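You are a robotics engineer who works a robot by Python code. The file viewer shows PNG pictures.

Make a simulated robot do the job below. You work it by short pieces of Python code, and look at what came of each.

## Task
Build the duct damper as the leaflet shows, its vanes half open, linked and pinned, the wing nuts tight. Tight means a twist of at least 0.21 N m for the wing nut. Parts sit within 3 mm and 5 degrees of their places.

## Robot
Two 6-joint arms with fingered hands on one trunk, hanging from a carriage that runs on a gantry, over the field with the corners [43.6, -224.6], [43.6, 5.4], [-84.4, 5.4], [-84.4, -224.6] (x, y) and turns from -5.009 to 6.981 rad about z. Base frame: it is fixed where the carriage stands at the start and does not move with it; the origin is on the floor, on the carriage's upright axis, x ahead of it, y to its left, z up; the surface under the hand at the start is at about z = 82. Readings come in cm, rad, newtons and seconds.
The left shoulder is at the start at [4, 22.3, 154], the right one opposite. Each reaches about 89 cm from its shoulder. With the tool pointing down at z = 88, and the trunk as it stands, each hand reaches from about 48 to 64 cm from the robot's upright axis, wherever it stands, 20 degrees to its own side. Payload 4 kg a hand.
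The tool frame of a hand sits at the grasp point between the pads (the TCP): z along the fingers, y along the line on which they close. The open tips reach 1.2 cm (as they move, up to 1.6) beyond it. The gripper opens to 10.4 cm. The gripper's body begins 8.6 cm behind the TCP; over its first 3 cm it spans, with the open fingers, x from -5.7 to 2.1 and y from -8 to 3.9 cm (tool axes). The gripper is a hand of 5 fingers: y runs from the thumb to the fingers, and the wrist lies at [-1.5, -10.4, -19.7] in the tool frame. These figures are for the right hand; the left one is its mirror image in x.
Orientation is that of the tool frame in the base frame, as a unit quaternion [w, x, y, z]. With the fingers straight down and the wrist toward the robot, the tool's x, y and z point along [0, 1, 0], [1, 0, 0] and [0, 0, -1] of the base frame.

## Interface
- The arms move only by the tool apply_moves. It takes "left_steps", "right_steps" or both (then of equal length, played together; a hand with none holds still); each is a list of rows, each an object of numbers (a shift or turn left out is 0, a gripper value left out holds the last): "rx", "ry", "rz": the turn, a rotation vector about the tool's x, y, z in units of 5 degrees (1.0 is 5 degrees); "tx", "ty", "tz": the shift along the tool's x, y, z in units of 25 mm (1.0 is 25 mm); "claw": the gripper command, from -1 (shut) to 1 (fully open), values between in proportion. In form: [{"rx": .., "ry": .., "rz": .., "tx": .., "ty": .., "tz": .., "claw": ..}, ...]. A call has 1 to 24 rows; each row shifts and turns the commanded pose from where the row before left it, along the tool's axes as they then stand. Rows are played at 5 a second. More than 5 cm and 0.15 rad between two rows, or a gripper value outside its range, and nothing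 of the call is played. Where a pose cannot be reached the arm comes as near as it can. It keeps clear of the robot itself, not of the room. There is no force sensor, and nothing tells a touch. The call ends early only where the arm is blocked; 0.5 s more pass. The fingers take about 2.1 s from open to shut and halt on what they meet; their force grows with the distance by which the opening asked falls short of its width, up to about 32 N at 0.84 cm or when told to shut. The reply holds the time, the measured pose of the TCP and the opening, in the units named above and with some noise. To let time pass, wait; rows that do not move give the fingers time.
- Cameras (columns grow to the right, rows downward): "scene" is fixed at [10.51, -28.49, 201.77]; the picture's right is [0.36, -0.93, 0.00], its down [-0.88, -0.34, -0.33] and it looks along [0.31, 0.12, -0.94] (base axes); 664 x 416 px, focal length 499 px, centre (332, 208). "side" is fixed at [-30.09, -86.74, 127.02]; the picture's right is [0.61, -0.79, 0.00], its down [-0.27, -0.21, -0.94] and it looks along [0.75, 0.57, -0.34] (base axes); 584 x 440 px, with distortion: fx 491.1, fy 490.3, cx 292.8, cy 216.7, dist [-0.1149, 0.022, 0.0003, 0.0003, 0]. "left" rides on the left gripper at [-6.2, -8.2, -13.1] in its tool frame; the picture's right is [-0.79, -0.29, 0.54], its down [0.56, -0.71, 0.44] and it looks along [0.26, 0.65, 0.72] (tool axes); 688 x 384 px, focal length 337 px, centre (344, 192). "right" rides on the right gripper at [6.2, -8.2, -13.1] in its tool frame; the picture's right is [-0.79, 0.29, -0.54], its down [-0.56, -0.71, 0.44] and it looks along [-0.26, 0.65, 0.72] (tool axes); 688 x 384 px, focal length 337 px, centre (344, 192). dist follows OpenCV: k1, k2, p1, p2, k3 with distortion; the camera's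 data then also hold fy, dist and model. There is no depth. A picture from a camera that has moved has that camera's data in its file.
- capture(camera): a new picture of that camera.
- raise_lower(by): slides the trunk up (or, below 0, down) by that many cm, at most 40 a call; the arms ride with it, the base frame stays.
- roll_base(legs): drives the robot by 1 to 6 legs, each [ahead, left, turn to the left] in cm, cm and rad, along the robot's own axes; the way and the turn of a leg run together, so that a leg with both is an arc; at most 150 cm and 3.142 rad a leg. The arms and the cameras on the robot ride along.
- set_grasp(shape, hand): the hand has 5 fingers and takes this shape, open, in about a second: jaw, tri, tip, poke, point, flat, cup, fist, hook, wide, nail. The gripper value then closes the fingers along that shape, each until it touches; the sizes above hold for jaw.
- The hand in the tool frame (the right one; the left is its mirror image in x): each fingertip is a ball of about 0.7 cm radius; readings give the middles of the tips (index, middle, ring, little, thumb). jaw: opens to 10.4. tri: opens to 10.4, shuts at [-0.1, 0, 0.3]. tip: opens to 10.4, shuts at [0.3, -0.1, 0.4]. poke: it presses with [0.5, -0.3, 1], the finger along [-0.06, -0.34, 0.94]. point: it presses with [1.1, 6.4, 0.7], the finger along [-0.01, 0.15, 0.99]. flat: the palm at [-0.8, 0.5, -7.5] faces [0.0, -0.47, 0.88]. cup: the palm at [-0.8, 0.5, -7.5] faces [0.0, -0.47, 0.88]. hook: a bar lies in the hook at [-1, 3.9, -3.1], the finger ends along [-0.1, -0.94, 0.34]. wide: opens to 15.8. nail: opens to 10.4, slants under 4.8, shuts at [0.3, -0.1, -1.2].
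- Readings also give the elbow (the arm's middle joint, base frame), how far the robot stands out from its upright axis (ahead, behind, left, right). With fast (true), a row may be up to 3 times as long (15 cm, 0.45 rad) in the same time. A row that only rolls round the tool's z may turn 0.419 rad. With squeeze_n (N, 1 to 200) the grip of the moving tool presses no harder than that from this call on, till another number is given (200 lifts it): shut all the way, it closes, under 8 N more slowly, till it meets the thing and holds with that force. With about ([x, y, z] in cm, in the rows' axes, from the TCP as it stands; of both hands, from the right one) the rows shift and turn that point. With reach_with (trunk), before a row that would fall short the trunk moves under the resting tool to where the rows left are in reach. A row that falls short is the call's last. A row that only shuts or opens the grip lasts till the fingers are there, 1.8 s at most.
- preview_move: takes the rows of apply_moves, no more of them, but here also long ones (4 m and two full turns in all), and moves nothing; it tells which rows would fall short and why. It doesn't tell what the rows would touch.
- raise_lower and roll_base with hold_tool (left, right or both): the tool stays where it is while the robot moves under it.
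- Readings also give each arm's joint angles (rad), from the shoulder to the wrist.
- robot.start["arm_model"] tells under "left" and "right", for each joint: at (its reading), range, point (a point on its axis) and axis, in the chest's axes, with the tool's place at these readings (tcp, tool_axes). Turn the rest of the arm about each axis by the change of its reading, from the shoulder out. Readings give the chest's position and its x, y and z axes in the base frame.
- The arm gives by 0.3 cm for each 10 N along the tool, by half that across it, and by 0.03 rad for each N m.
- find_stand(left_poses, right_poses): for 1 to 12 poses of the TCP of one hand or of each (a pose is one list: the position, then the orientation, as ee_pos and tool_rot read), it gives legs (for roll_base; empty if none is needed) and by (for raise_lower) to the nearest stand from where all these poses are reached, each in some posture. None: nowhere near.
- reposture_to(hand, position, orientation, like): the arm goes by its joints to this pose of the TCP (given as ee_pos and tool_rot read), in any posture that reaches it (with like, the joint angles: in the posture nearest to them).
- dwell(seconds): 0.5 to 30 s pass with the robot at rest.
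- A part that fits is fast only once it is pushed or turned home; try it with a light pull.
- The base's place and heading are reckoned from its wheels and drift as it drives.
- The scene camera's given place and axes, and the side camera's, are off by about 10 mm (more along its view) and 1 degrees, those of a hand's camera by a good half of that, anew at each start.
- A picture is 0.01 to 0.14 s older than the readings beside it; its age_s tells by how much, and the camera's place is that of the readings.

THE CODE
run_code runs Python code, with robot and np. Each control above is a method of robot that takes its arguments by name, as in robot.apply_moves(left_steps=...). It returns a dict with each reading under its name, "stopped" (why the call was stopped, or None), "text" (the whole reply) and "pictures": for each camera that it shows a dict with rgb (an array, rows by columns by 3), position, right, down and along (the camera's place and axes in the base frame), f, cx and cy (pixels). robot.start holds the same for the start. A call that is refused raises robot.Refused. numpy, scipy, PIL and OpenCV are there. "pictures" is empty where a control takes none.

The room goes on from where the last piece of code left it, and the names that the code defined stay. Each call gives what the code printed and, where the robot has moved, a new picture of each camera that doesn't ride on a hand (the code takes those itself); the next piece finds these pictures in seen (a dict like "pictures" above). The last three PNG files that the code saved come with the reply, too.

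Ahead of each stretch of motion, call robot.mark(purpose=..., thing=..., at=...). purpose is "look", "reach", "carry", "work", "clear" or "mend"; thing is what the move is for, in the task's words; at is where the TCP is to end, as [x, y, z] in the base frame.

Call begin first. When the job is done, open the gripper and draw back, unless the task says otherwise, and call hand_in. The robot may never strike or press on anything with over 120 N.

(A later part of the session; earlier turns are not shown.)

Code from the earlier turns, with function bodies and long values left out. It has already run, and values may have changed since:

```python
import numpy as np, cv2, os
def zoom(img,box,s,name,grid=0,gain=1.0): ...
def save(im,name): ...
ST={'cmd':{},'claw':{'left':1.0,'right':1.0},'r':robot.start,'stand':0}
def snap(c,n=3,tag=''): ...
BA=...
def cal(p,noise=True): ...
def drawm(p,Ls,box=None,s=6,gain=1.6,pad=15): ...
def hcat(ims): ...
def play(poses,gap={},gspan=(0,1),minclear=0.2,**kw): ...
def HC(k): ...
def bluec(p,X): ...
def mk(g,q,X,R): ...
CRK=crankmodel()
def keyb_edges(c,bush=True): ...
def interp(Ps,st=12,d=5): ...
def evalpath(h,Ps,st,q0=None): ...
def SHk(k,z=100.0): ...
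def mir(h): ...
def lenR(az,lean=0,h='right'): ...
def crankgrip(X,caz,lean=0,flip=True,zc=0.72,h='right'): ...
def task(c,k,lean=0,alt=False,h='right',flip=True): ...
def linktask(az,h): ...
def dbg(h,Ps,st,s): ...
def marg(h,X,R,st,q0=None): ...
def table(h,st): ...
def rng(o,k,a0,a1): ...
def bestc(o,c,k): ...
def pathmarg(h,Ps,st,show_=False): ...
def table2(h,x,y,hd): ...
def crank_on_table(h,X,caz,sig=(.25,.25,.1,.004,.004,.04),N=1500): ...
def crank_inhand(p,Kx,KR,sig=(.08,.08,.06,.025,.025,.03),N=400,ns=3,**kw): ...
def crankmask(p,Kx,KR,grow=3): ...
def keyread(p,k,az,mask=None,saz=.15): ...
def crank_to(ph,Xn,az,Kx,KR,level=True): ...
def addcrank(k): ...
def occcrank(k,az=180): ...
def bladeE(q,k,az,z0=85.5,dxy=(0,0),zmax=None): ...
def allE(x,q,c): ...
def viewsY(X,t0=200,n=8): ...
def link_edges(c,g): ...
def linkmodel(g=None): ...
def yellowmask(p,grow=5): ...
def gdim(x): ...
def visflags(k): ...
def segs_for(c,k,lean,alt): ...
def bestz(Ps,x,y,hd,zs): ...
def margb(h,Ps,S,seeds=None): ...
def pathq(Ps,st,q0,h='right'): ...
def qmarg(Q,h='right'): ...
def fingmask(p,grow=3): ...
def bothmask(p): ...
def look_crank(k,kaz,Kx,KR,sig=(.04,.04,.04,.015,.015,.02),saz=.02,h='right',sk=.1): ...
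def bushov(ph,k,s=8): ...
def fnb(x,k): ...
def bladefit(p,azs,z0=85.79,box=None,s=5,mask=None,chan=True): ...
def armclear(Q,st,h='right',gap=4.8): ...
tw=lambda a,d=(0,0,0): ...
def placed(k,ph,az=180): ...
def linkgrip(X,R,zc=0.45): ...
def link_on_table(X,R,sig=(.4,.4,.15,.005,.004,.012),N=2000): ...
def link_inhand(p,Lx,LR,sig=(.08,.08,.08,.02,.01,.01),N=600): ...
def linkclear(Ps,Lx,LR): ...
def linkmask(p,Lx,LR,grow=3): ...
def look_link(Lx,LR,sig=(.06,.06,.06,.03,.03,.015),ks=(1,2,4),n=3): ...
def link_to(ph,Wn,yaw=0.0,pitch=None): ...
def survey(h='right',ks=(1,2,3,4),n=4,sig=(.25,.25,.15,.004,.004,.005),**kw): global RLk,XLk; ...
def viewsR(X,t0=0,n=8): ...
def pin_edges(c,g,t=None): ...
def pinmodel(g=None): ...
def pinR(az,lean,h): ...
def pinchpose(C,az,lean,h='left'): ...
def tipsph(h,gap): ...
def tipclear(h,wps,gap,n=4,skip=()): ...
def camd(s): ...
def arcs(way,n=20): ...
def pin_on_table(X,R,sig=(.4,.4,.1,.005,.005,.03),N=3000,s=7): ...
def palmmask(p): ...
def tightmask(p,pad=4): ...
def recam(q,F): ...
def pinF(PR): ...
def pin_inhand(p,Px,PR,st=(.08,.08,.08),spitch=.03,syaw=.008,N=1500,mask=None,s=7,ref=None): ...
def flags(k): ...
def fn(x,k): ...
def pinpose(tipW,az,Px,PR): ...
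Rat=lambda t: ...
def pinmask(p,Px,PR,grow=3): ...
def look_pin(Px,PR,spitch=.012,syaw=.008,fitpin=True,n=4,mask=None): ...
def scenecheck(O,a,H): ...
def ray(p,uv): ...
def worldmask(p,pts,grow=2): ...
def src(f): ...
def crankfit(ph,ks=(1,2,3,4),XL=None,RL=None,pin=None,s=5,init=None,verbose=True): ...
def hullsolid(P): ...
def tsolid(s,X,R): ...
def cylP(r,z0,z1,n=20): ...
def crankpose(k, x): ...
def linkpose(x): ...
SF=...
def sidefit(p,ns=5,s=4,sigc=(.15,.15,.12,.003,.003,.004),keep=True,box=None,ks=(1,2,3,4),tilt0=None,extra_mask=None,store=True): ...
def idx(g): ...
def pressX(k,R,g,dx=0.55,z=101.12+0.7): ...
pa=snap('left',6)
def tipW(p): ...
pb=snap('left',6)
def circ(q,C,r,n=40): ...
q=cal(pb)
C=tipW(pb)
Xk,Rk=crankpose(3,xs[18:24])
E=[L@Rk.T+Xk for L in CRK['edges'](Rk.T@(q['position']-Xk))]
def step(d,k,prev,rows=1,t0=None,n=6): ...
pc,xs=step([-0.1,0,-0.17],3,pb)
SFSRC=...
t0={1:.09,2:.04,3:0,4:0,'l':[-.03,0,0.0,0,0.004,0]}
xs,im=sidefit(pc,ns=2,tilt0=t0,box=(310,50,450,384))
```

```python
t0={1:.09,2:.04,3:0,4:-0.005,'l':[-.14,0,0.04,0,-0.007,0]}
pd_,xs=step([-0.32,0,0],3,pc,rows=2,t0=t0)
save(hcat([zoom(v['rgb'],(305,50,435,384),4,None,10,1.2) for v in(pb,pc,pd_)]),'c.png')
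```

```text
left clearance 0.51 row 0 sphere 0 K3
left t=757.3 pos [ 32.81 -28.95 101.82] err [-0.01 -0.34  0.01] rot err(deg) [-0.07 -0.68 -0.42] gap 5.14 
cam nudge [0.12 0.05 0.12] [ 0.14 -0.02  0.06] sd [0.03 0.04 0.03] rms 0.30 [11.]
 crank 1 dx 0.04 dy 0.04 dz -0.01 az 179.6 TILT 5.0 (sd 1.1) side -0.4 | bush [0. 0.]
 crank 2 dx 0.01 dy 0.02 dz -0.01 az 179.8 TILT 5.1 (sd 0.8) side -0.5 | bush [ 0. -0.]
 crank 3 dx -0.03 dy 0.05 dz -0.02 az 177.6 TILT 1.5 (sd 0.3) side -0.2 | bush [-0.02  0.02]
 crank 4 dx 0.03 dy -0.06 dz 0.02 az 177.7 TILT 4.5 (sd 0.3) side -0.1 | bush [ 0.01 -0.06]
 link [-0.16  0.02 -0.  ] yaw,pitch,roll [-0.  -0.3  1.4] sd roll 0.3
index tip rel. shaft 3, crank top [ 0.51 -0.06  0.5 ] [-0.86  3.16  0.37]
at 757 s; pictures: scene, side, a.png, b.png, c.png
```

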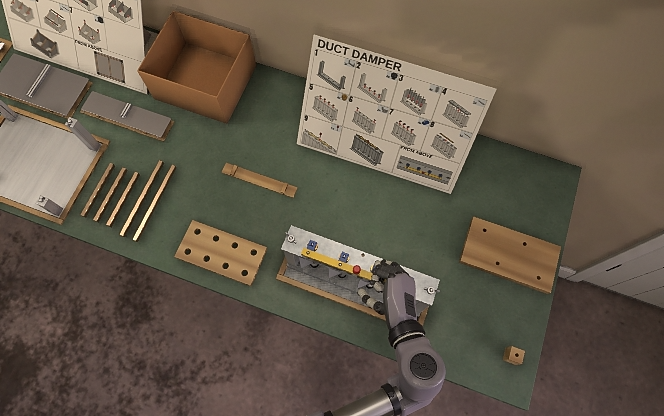

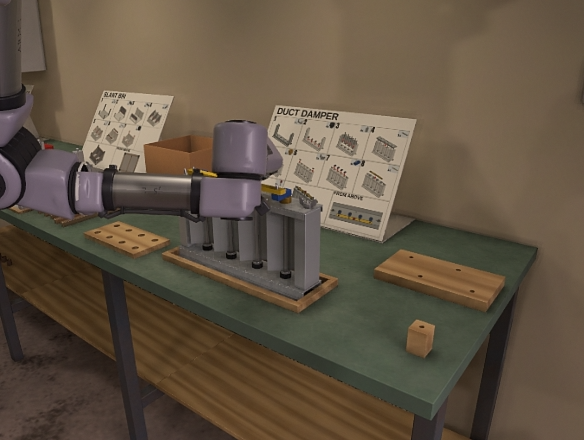

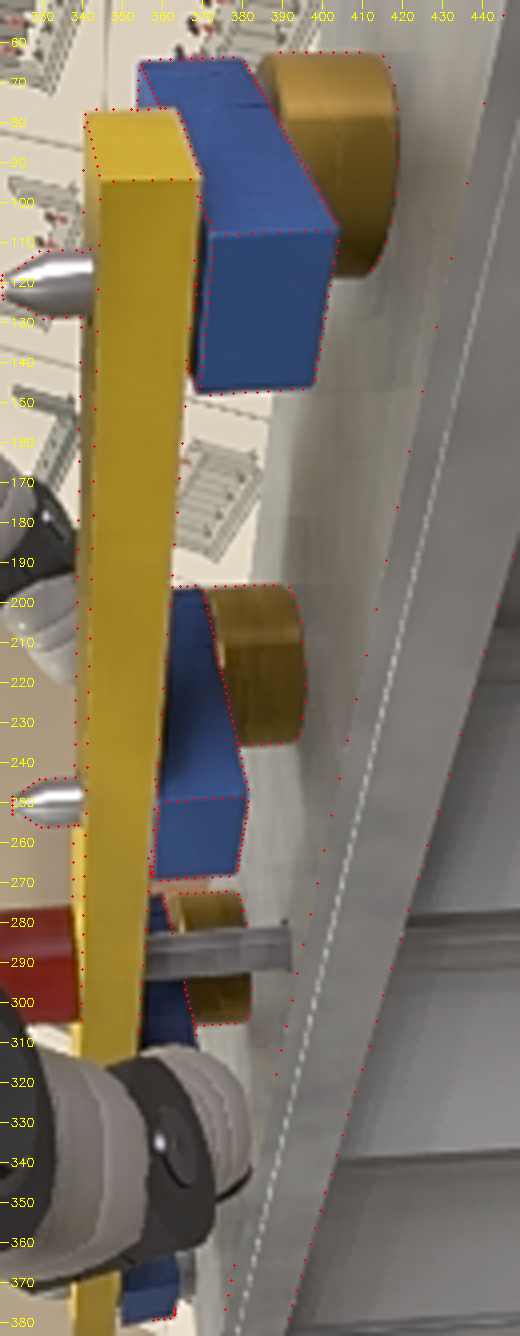

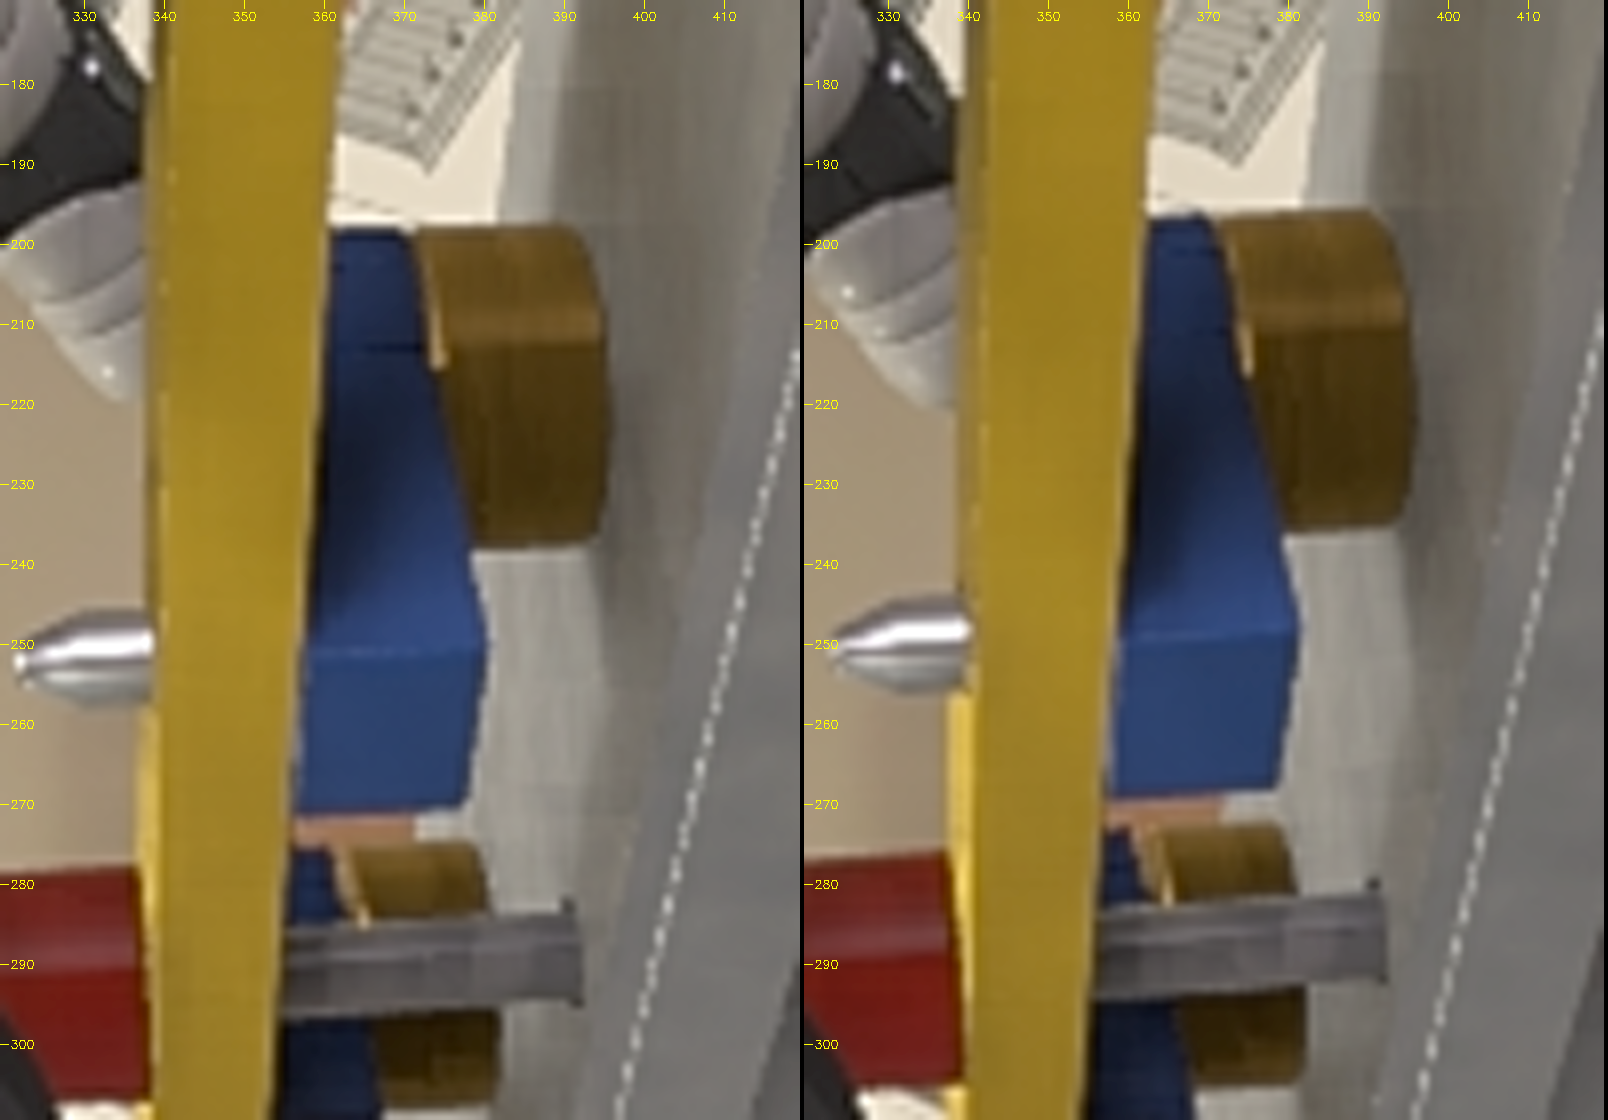

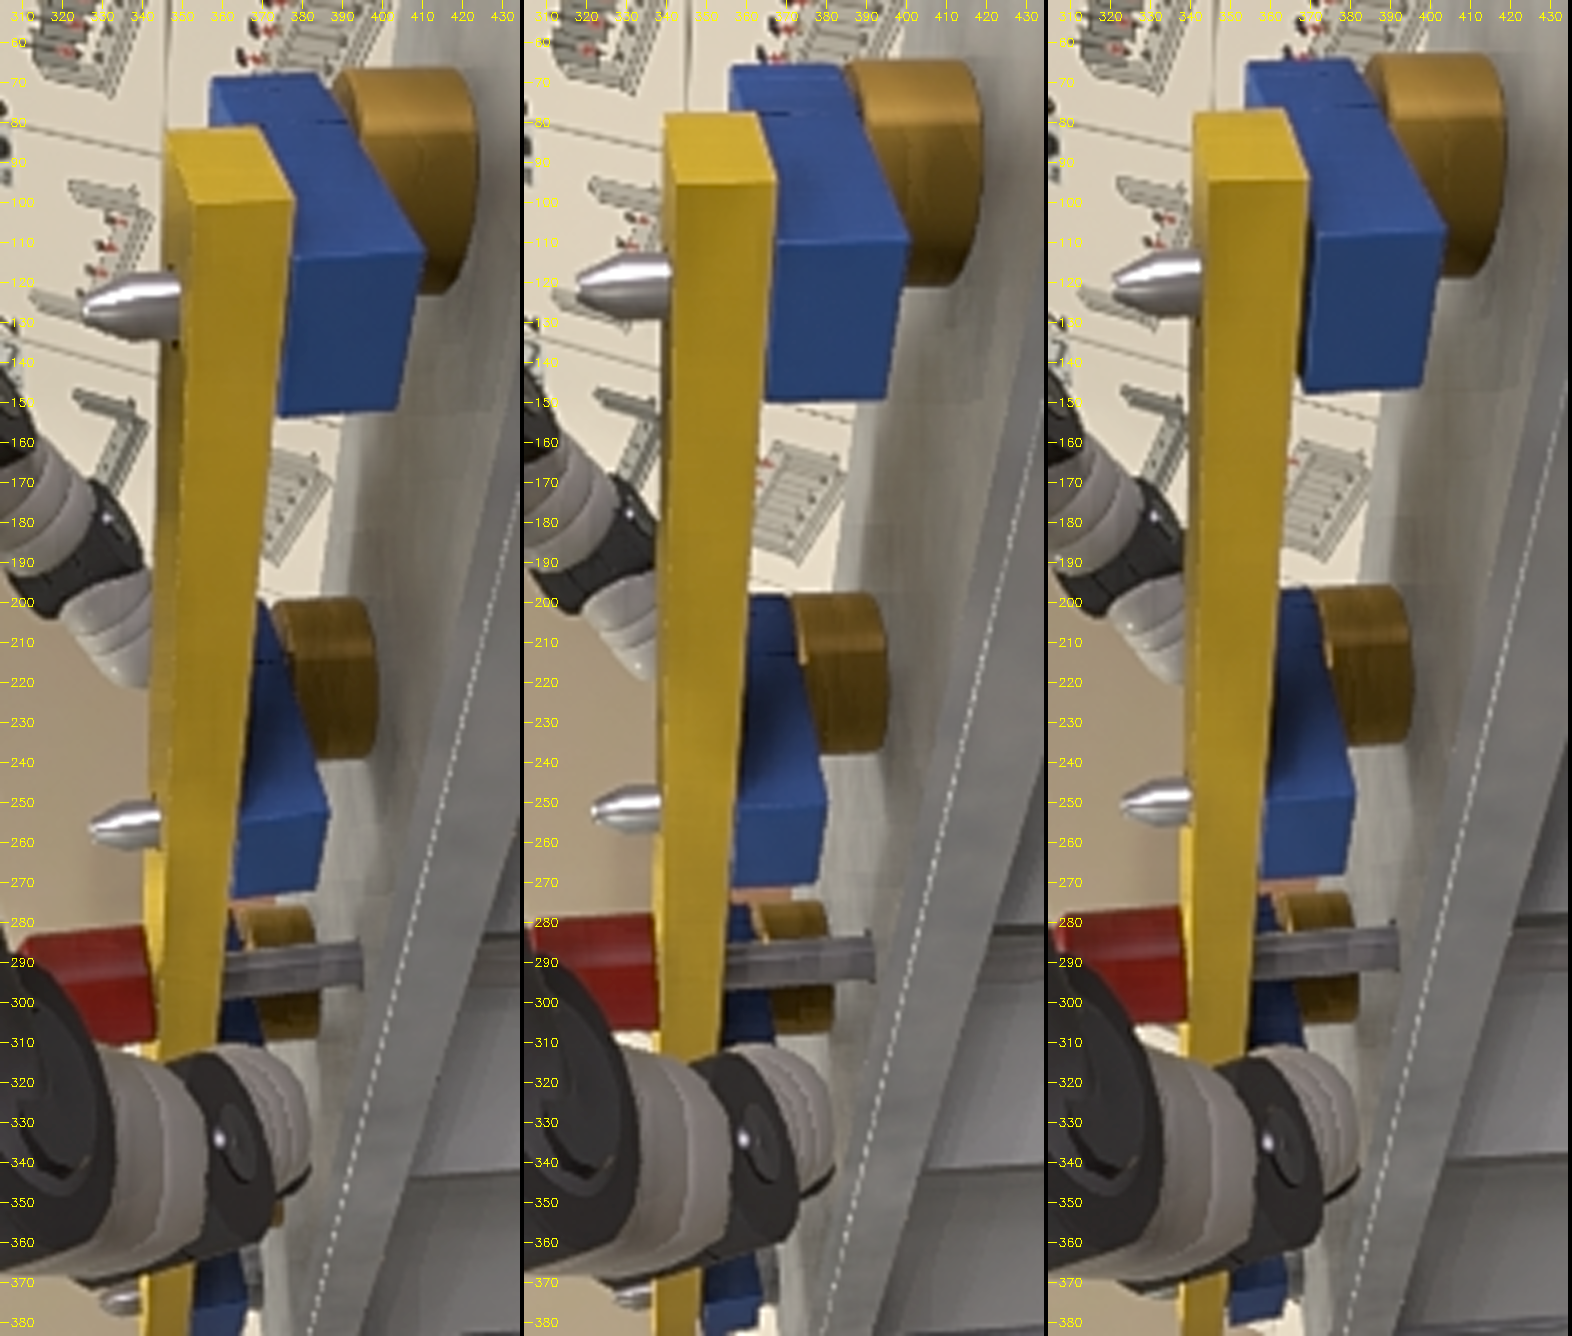

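```python
t0={1:.09,2:.08,3:0.01,4:0.05,'l':[-.16,0,0.02,0,-0.006,0.01]}
pe,xs=step([-0.1,0,-0.12],3,pd_,rows=1,t0=t0)
save(hcat([zoom(v['rgb'],(305,50,435,384),4,None,10,1.2) for v in(pc,pd_,pe)]),'c.png')
```

```text
left clearance 0.39 row 0 sphere 0 K3
left t=758.0 pos [ 32.71 -28.75 101.83] err [-0.01 -0.14  0.14] rot err(deg) [ 0.1  -0.87 -0.4 ] gap 5.1 
cam nudge [-0.02  0.01  0.  ] [0.02 0.04 0.06] sd [0.03 0.04 0.03] rms 0.29 [11.1]
 crank 1 dx 0.05 dy 0.04 dz -0.01 az 179.2 TILT 5.0 (sd 0.9) side -0.3 | bush [ 0. -0.]
 crank 2 dx 0.02 dy 0.01 dz -0.01 az 180.0 TILT 5.2 (sd 0.9) side -0.3 | bush [ 0. -0.]
 crank 3 dx -0.02 dy 0.04 dz -0.02 az 177.3 TILT 1.0 (sd 0.4) side -0.0 | bush [-0.03  0.02]
 crank 4 dx 0.01 dy -0.06 dz 0.01 az 177.9 TILT 3.8 (sd 0.3) side -0.2 | bush [ 0.01 -0.05]
 link [-0.18  0.02  0.  ] yaw,pitch,roll [ 0.1 -0.2  0.8] sd roll 0.3
index tip rel. shaft 3, crank top [ 0.42 -0.04  0.46] [-0.86  3.16  0.37]
at 758 s; pictures: scene, side, a.png, b.png, c.png
```

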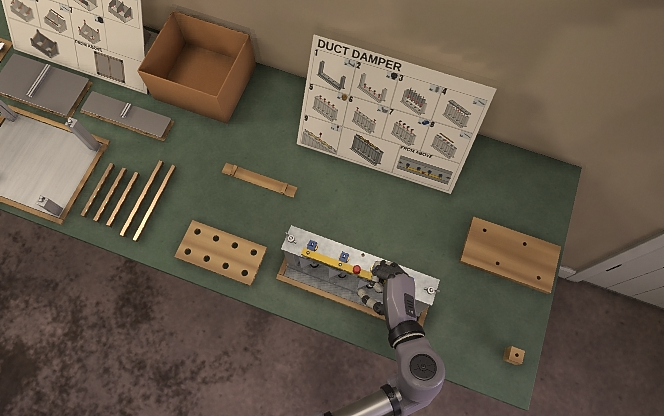

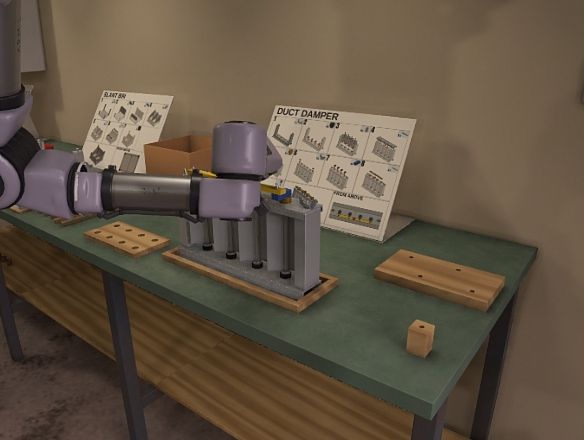

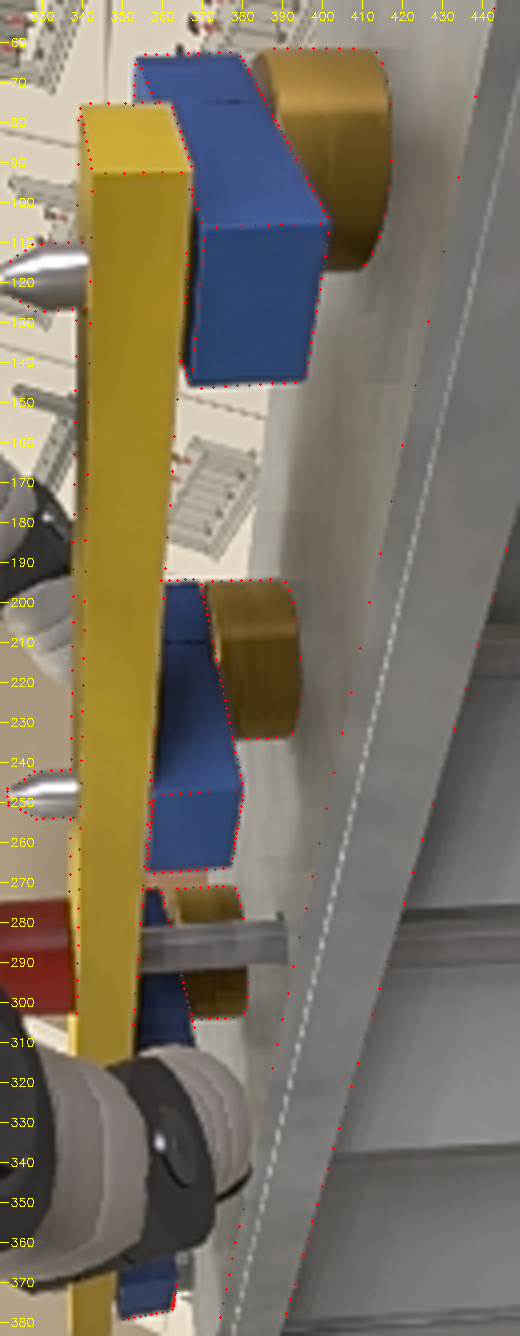

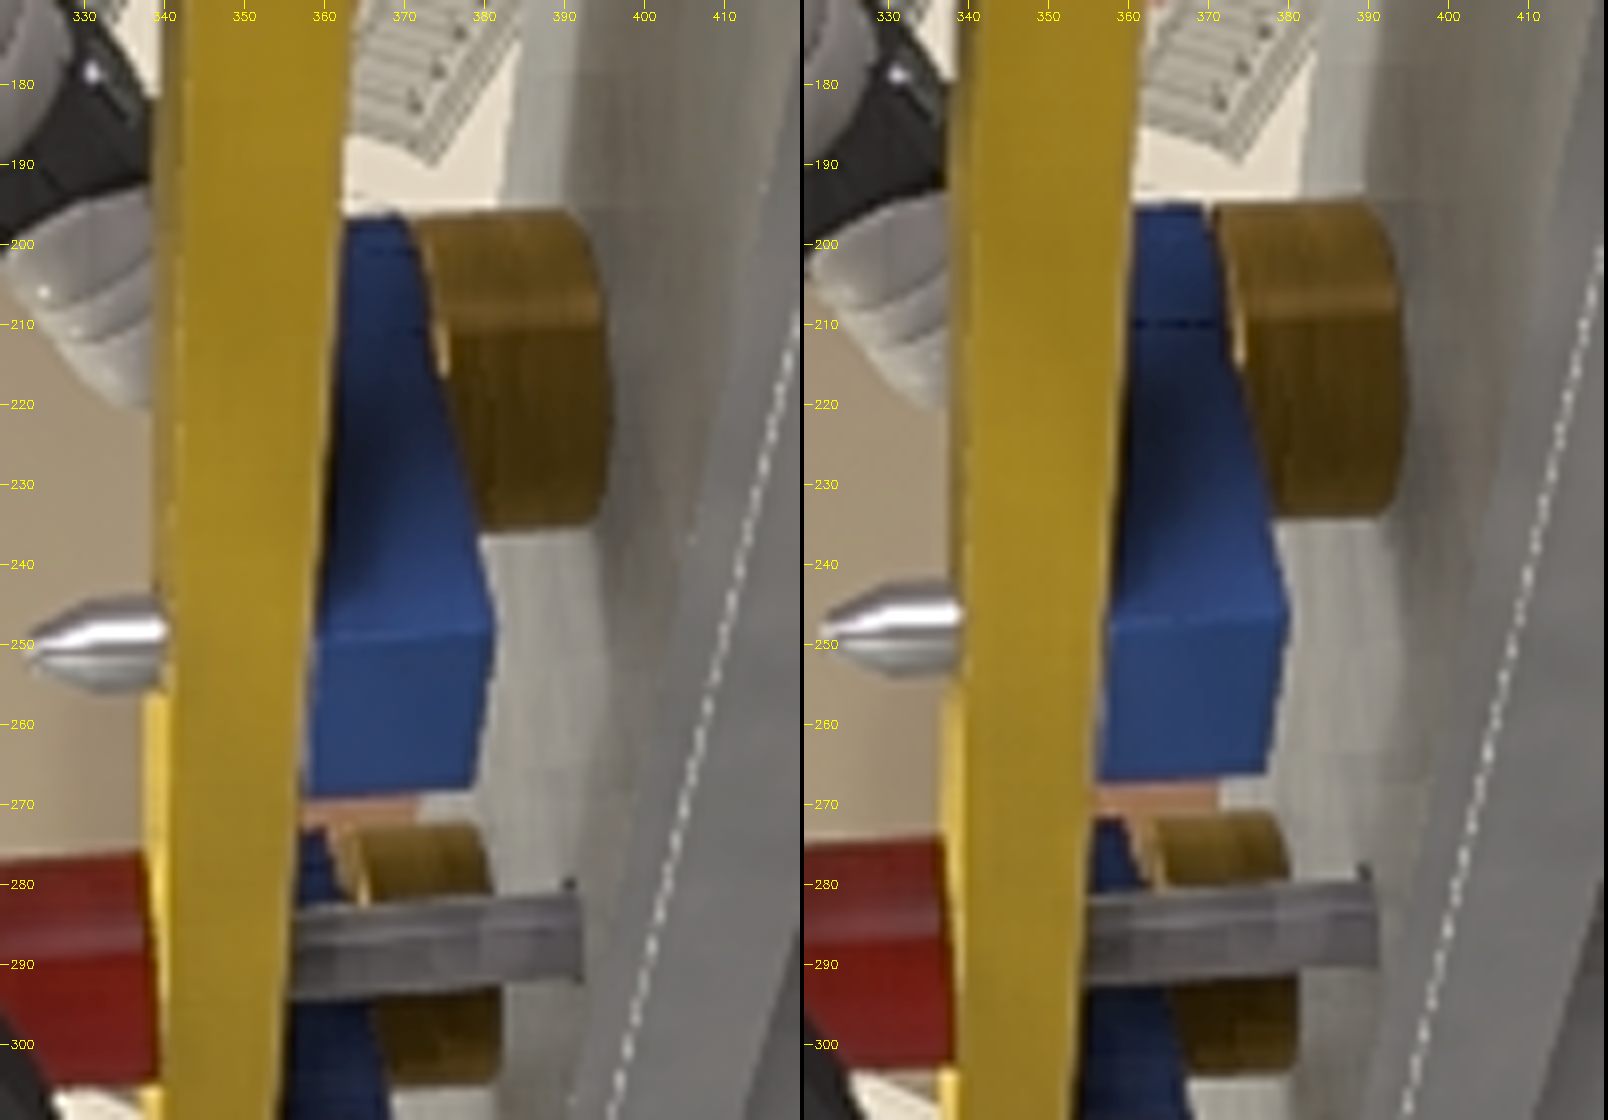

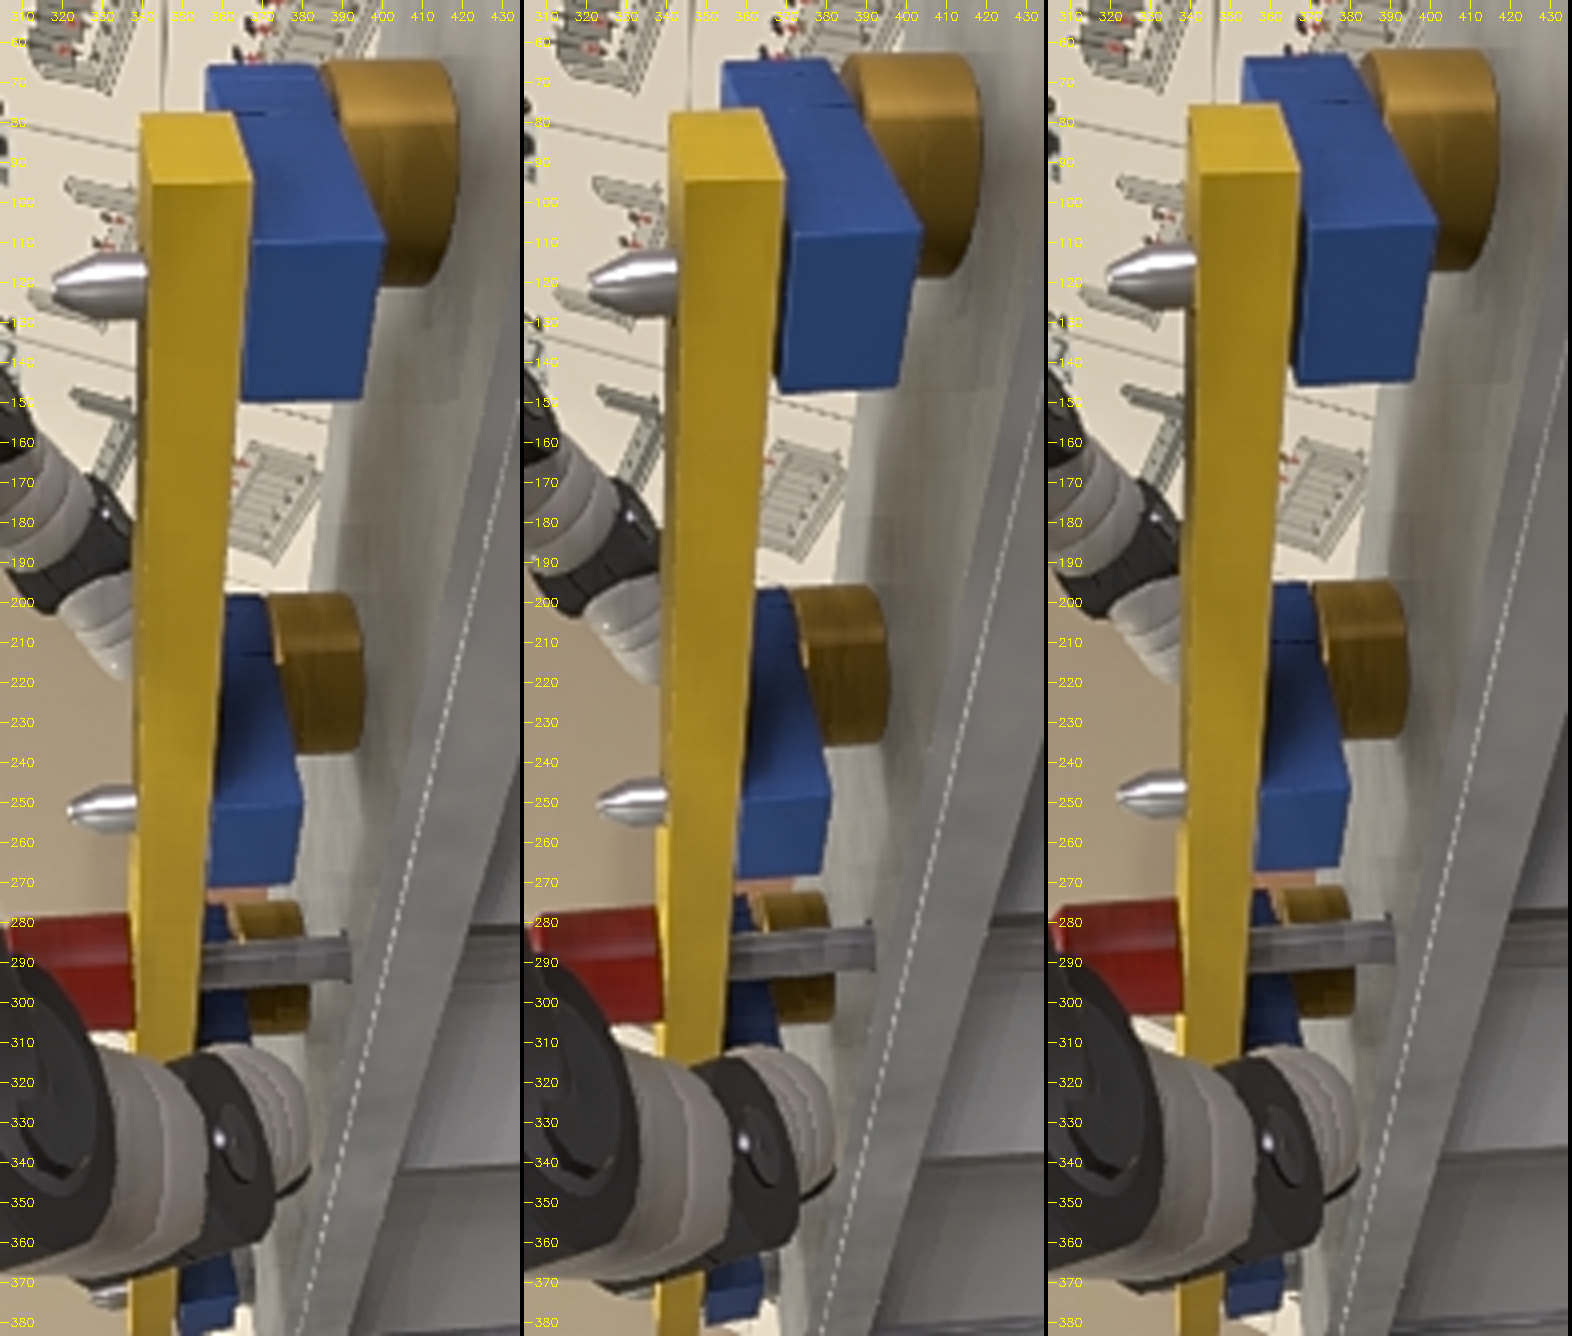

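```python
X,R=ST['cmd']['left']
play({'left':[(X+[0,0,0.2],R),(X+[0,0,0.6],R),(X+[0,0,1.15],R)]},minclear=-5)
pf=snap('left',6);BA['view'][pf['id']]=BA['view'][pe['id']].copy()
for tt,ll in ((0.02,[-.17,0,0.0,0,-0.004,0.02]),(0.095,[-.14,0,-.08,0,0,0.09])):
    xs,im=sidefit(pf,ns=1,tilt0={1:.09,2:.09,3:tt,4:.08,'l':ll},box=(320,50,450,384),store=False)
save(im,'a.png')
save(hcat([zoom(v['rgb'],(330,50,460,384),4,None,10,1.2) for v in(pa,pf)]),'c.png')
```

```text
left clearance 0.59 row 0 sphere 0 K3
left t=759.4 pos [ 32.6  -28.9  102.83] err [-0.12 -0.29 -0.01] rot err(deg) [ 0.08 -0.54 -0.33] gap 4.86 
cam nudge [ 0.01 -0.04 -0.  ] [-0.06  0.01  0.02] sd [0.03 0.04 0.03] rms 0.28 [10.8]
 crank 1 dx 0.01 dy 0.04 dz -0.02 az 179.7 TILT 6.3 (sd 0.8) side -0.3 | bush [0. 0.]
 crank 2 dx -0.01 dy 0.03 dz -0.01 az 179.0 TILT 5.5 (sd 0.8) side -0.5 | bush [-0.01  0.01]
 crank 3 dx -0.02 dy 0.01 dz -0.02 az 177.3 TILT 5.8 (sd 0.4) side -0.3 | bush [-0.03  0.02]
 crank 4 dx 0.00 dy -0.07 dz 0.00 az 178.0 TILT 6.3 (sd 0.3) side -0.1 | bush [ 0.01 -0.05]
 link [-0.18  0.02 -0.08] yaw,pitch,roll [-0.2 -0.2  6. ] sd roll 0.4
cam nudge [ 0.01 -0.03 -0.  ] [-0.06  0.01  0.02] sd [0.03 0.04 0.03] rms 0.28 [10.8]
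 crank 1 dx 0.01 dy 0.04 dz -0.02 az 179.7 TILT 6.3 (sd 0.8) side -0.3 | bush [0. 0.]
 crank 2 dx -0.01 dy 0.03 dz -0.01 az 179.0 TILT 5.5 (sd 0.8) side -0.5 | bush [-0.01  0.01]
 crank 3 dx -0.02 dy 0.01 dz -0.02 az 177.3 TILT 5.8 (sd 0.4) side -0.2 | bush [-0.03  0.02]
 crank 4 dx 0.00 dy -0.07 dz 0.00 az 178.0 TILT 6.3 (sd 0.3) side -0.1 | bush [ 0.01 -0.05]
 link [-0.18  0.02 -0.08] yaw,pitch,roll [-0.2 -0.2  6. ] sd roll 0.4
at 759 s; pictures: scene, side, a.png, c.png
```

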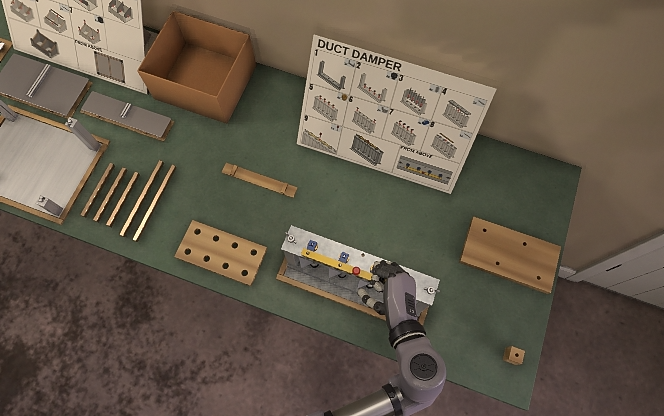

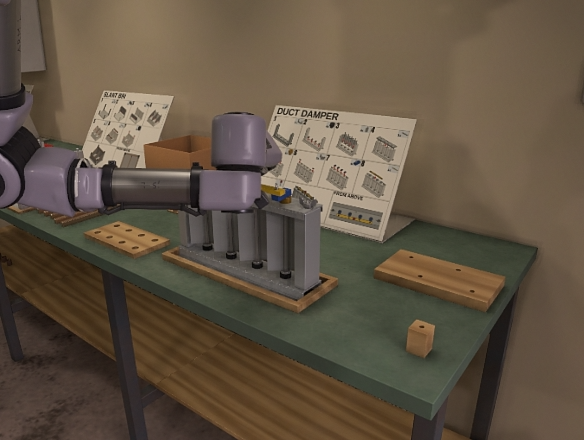

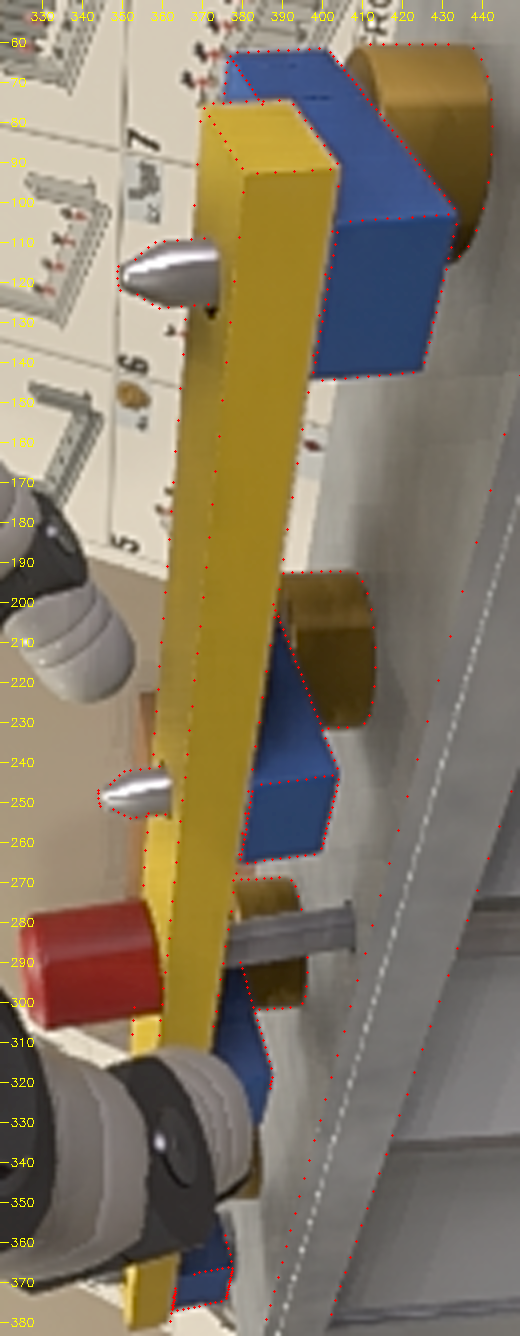

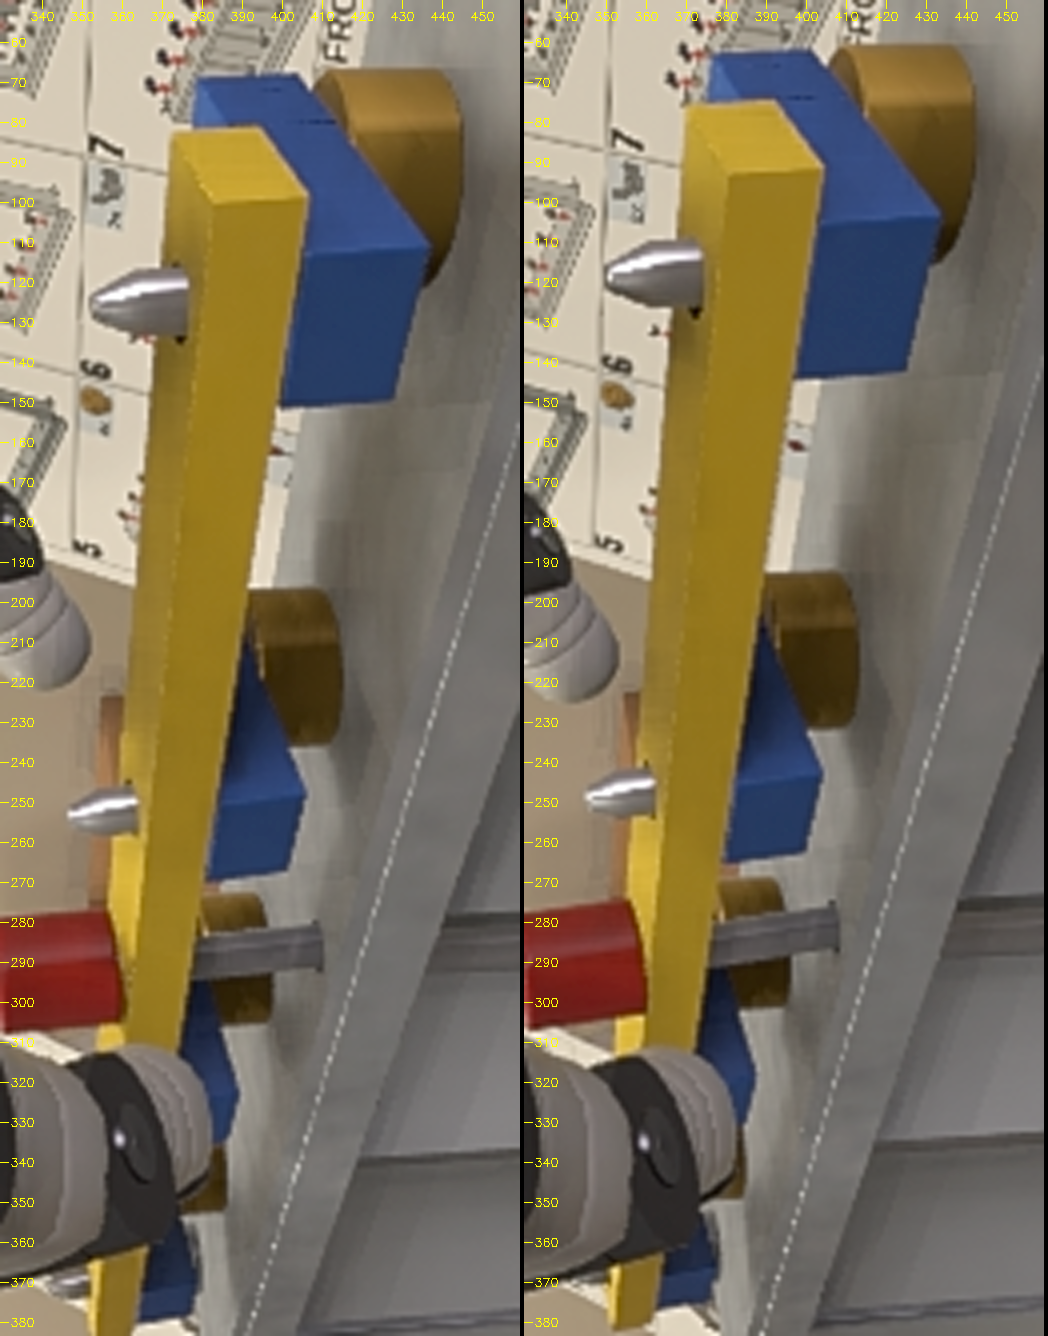

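```python
xs,im=sidefit(pf,ns=1,tilt0={1:.09,2:.09,3:.095,4:.08,'l':[-.14,0,-.08,0,0,0.09]},box=(320,50,450,384))
tp=tipW(pf)-SHk(3,101.12);print(tp,pf['tips'][0])
X,R=ST['cmd']['left'];d=np.array([1.08,0.02,0.72])-tp
play({'left':[(X+d*[0.6,1,0.3],R),(X+d*[1.15,1,0.7],R),(X+d,R)]},minclear=-5)
pg,xs=step([0,0,0],3,pf,t0={1:.09,2:.09,3:.09,4:.09,'l':[-.17,0,-.08,0,0,0.09]})
```

```text
cam nudge [ 0.01 -0.03 -0.  ] [-0.06  0.01  0.02] sd [0.03 0.04 0.03] rms 0.28 [10.8]
 crank 1 dx 0.01 dy 0.04 dz -0.02 az 179.7 TILT 6.3 (sd 0.8) side -0.3 | bush [0. 0.]
 crank 2 dx -0.01 dy 0.03 dz -0.01 az 179.0 TILT 5.5 (sd 0.8) side -0.5 | bush [-0.01  0.01]
 crank 3 dx -0.02 dy 0.01 dz -0.02 az 177.3 TILT 5.8 (sd 0.4) side -0.2 | bush [-0.03  0.02]
 crank 4 dx 0.00 dy -0.07 dz 0.00 az 178.0 TILT 6.3 (sd 0.3) side -0.1 | bush [ 0.01 -0.05]
 link [-0.18  0.02 -0.08] yaw,pitch,roll [-0.2 -0.2  6. ] sd roll 0.4
[0.09 0.07 1.45] [-0.78  2.95  0.43]
left t=760.4 pos [ 33.51 -28.99 102.12] err [-0.2  -0.33  0.01] rot err(deg) [ 0.08 -0.54 -0.33] gap 4.99 
cam nudge [-0.03 -0.06  0.02] [ 0.08  0.06 -0.05] sd [0.03 0.04 0.03] rms 0.28 [10.8]
 crank 1 dx 0.03 dy 0.04 dz -0.01 az 179.6 TILT 6.2 (sd 1.4) side -0.3 | bush [-0.  0.]
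 crank 2 dx 0.02 dy 0.01 dz -0.01 az 179.9 TILT 2.3 (sd 1.4) side -0.3 | bush [-0.02  0.02]
 crank 3 dx -0.01 dy 0.03 dz -0.01 az 177.4 TILT 6.0 (sd 0.4) side -0.4 | bush [-0.03  0.01]
 crank 4 dx -0.00 dy -0.06 dz 0.01 az 177.9 TILT 6.3 (sd 0.3) side -0.2 | bush [ 0.01 -0.05]
 link [-0.19  0.02 -0.09] yaw,pitch,roll [-0.2 -0.2  5.8] sd roll 0.4
index tip rel. shaft 3, crank top [1.3  0.09 0.77] [-0.77  3.14  0.51]
at 760 s; pictures: scene, side, a.png, b.png
```

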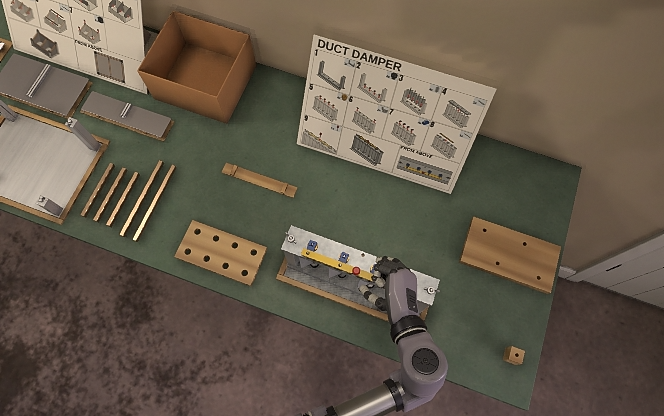

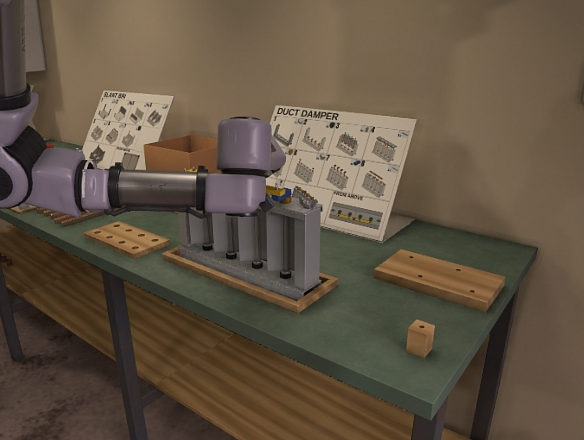

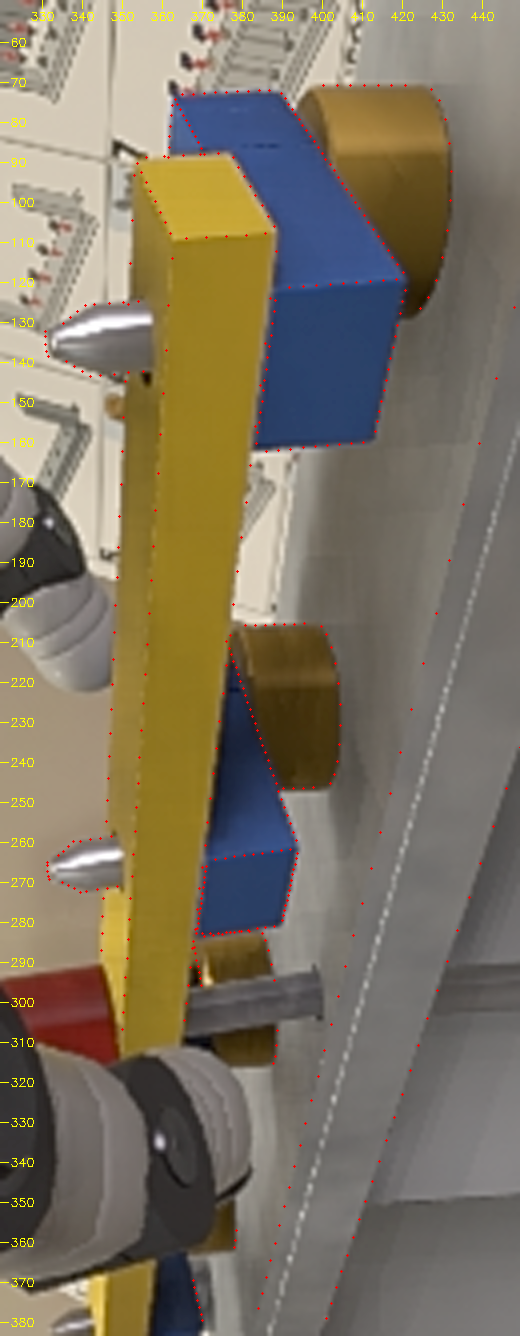

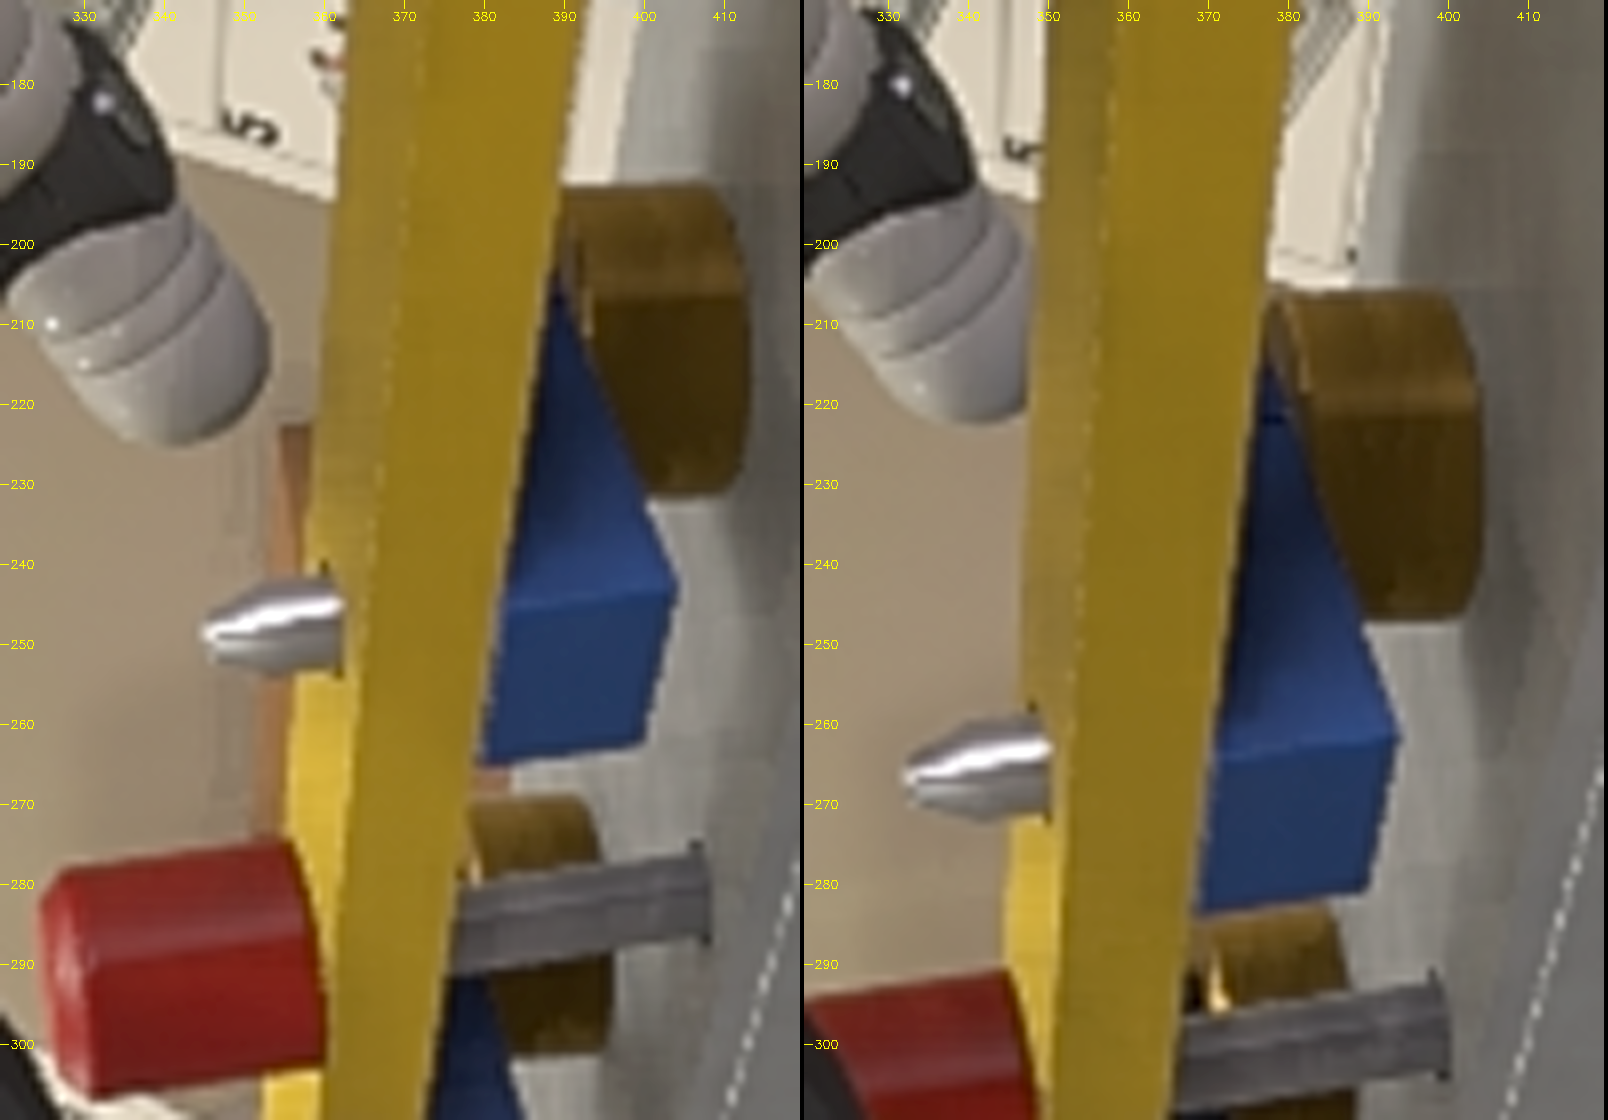

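```python
X,R=ST['cmd']['left']
play({'left':[(X+[-0.25,0,-0.15],R),(X+[-0.28,0,-0.35],R),(X+[-0.3,0,-0.47],R)]},minclear=-5)
t0={1:.09,2:.07,3:0.01,4:0.04,'l':[-.16,0,0.02,0,-0.006,0.01]}
ph_,xs=step([0,0,0],3,pg,t0=t0)
```

```text
left clearance 0.53 row 2 sphere 0 K3
left t=761.4 pos [ 33.2  -29.01 101.7 ] err [-0.21 -0.35  0.06] rot err(deg) [ 0.   -0.61 -0.37] gap 5.14 
cam nudge [ 0.01 -0.1   0.03] [-0.03 -0.07  0.07] sd [0.03 0.04 0.03] rms 0.32 [9.7]
 crank 1 dx 0.01 dy 0.05 dz -0.01 az 179.0 TILT 4.7 (sd 1.1) side -0.3 | bush [-0. -0.]
 crank 2 dx 0.02 dy 0.03 dz 0.00 az 179.4 TILT 5.0 (sd 1.0) side -0.7 | bush [ 0.03 -0.03]
 crank 3 dx -0.00 dy 0.06 dz -0.02 az 177.7 TILT 5.5 (sd 0.3) side -0.2 | bush [-0.04  0.02]
 crank 4 dx 0.03 dy -0.05 dz 0.01 az 177.8 TILT 6.1 (sd 0.3) side -0.1 | bush [ 0.   -0.05]
 link [-0.13  0.04  0.03] yaw,pitch,roll [-0.5 -0.1 -3.7] sd roll 0.3
index tip rel. shaft 3, crank top [ 1.07 -0.    0.35] [-0.78  3.28  0.46]
at 761 s; pictures: scene, side, a.png, b.png
```

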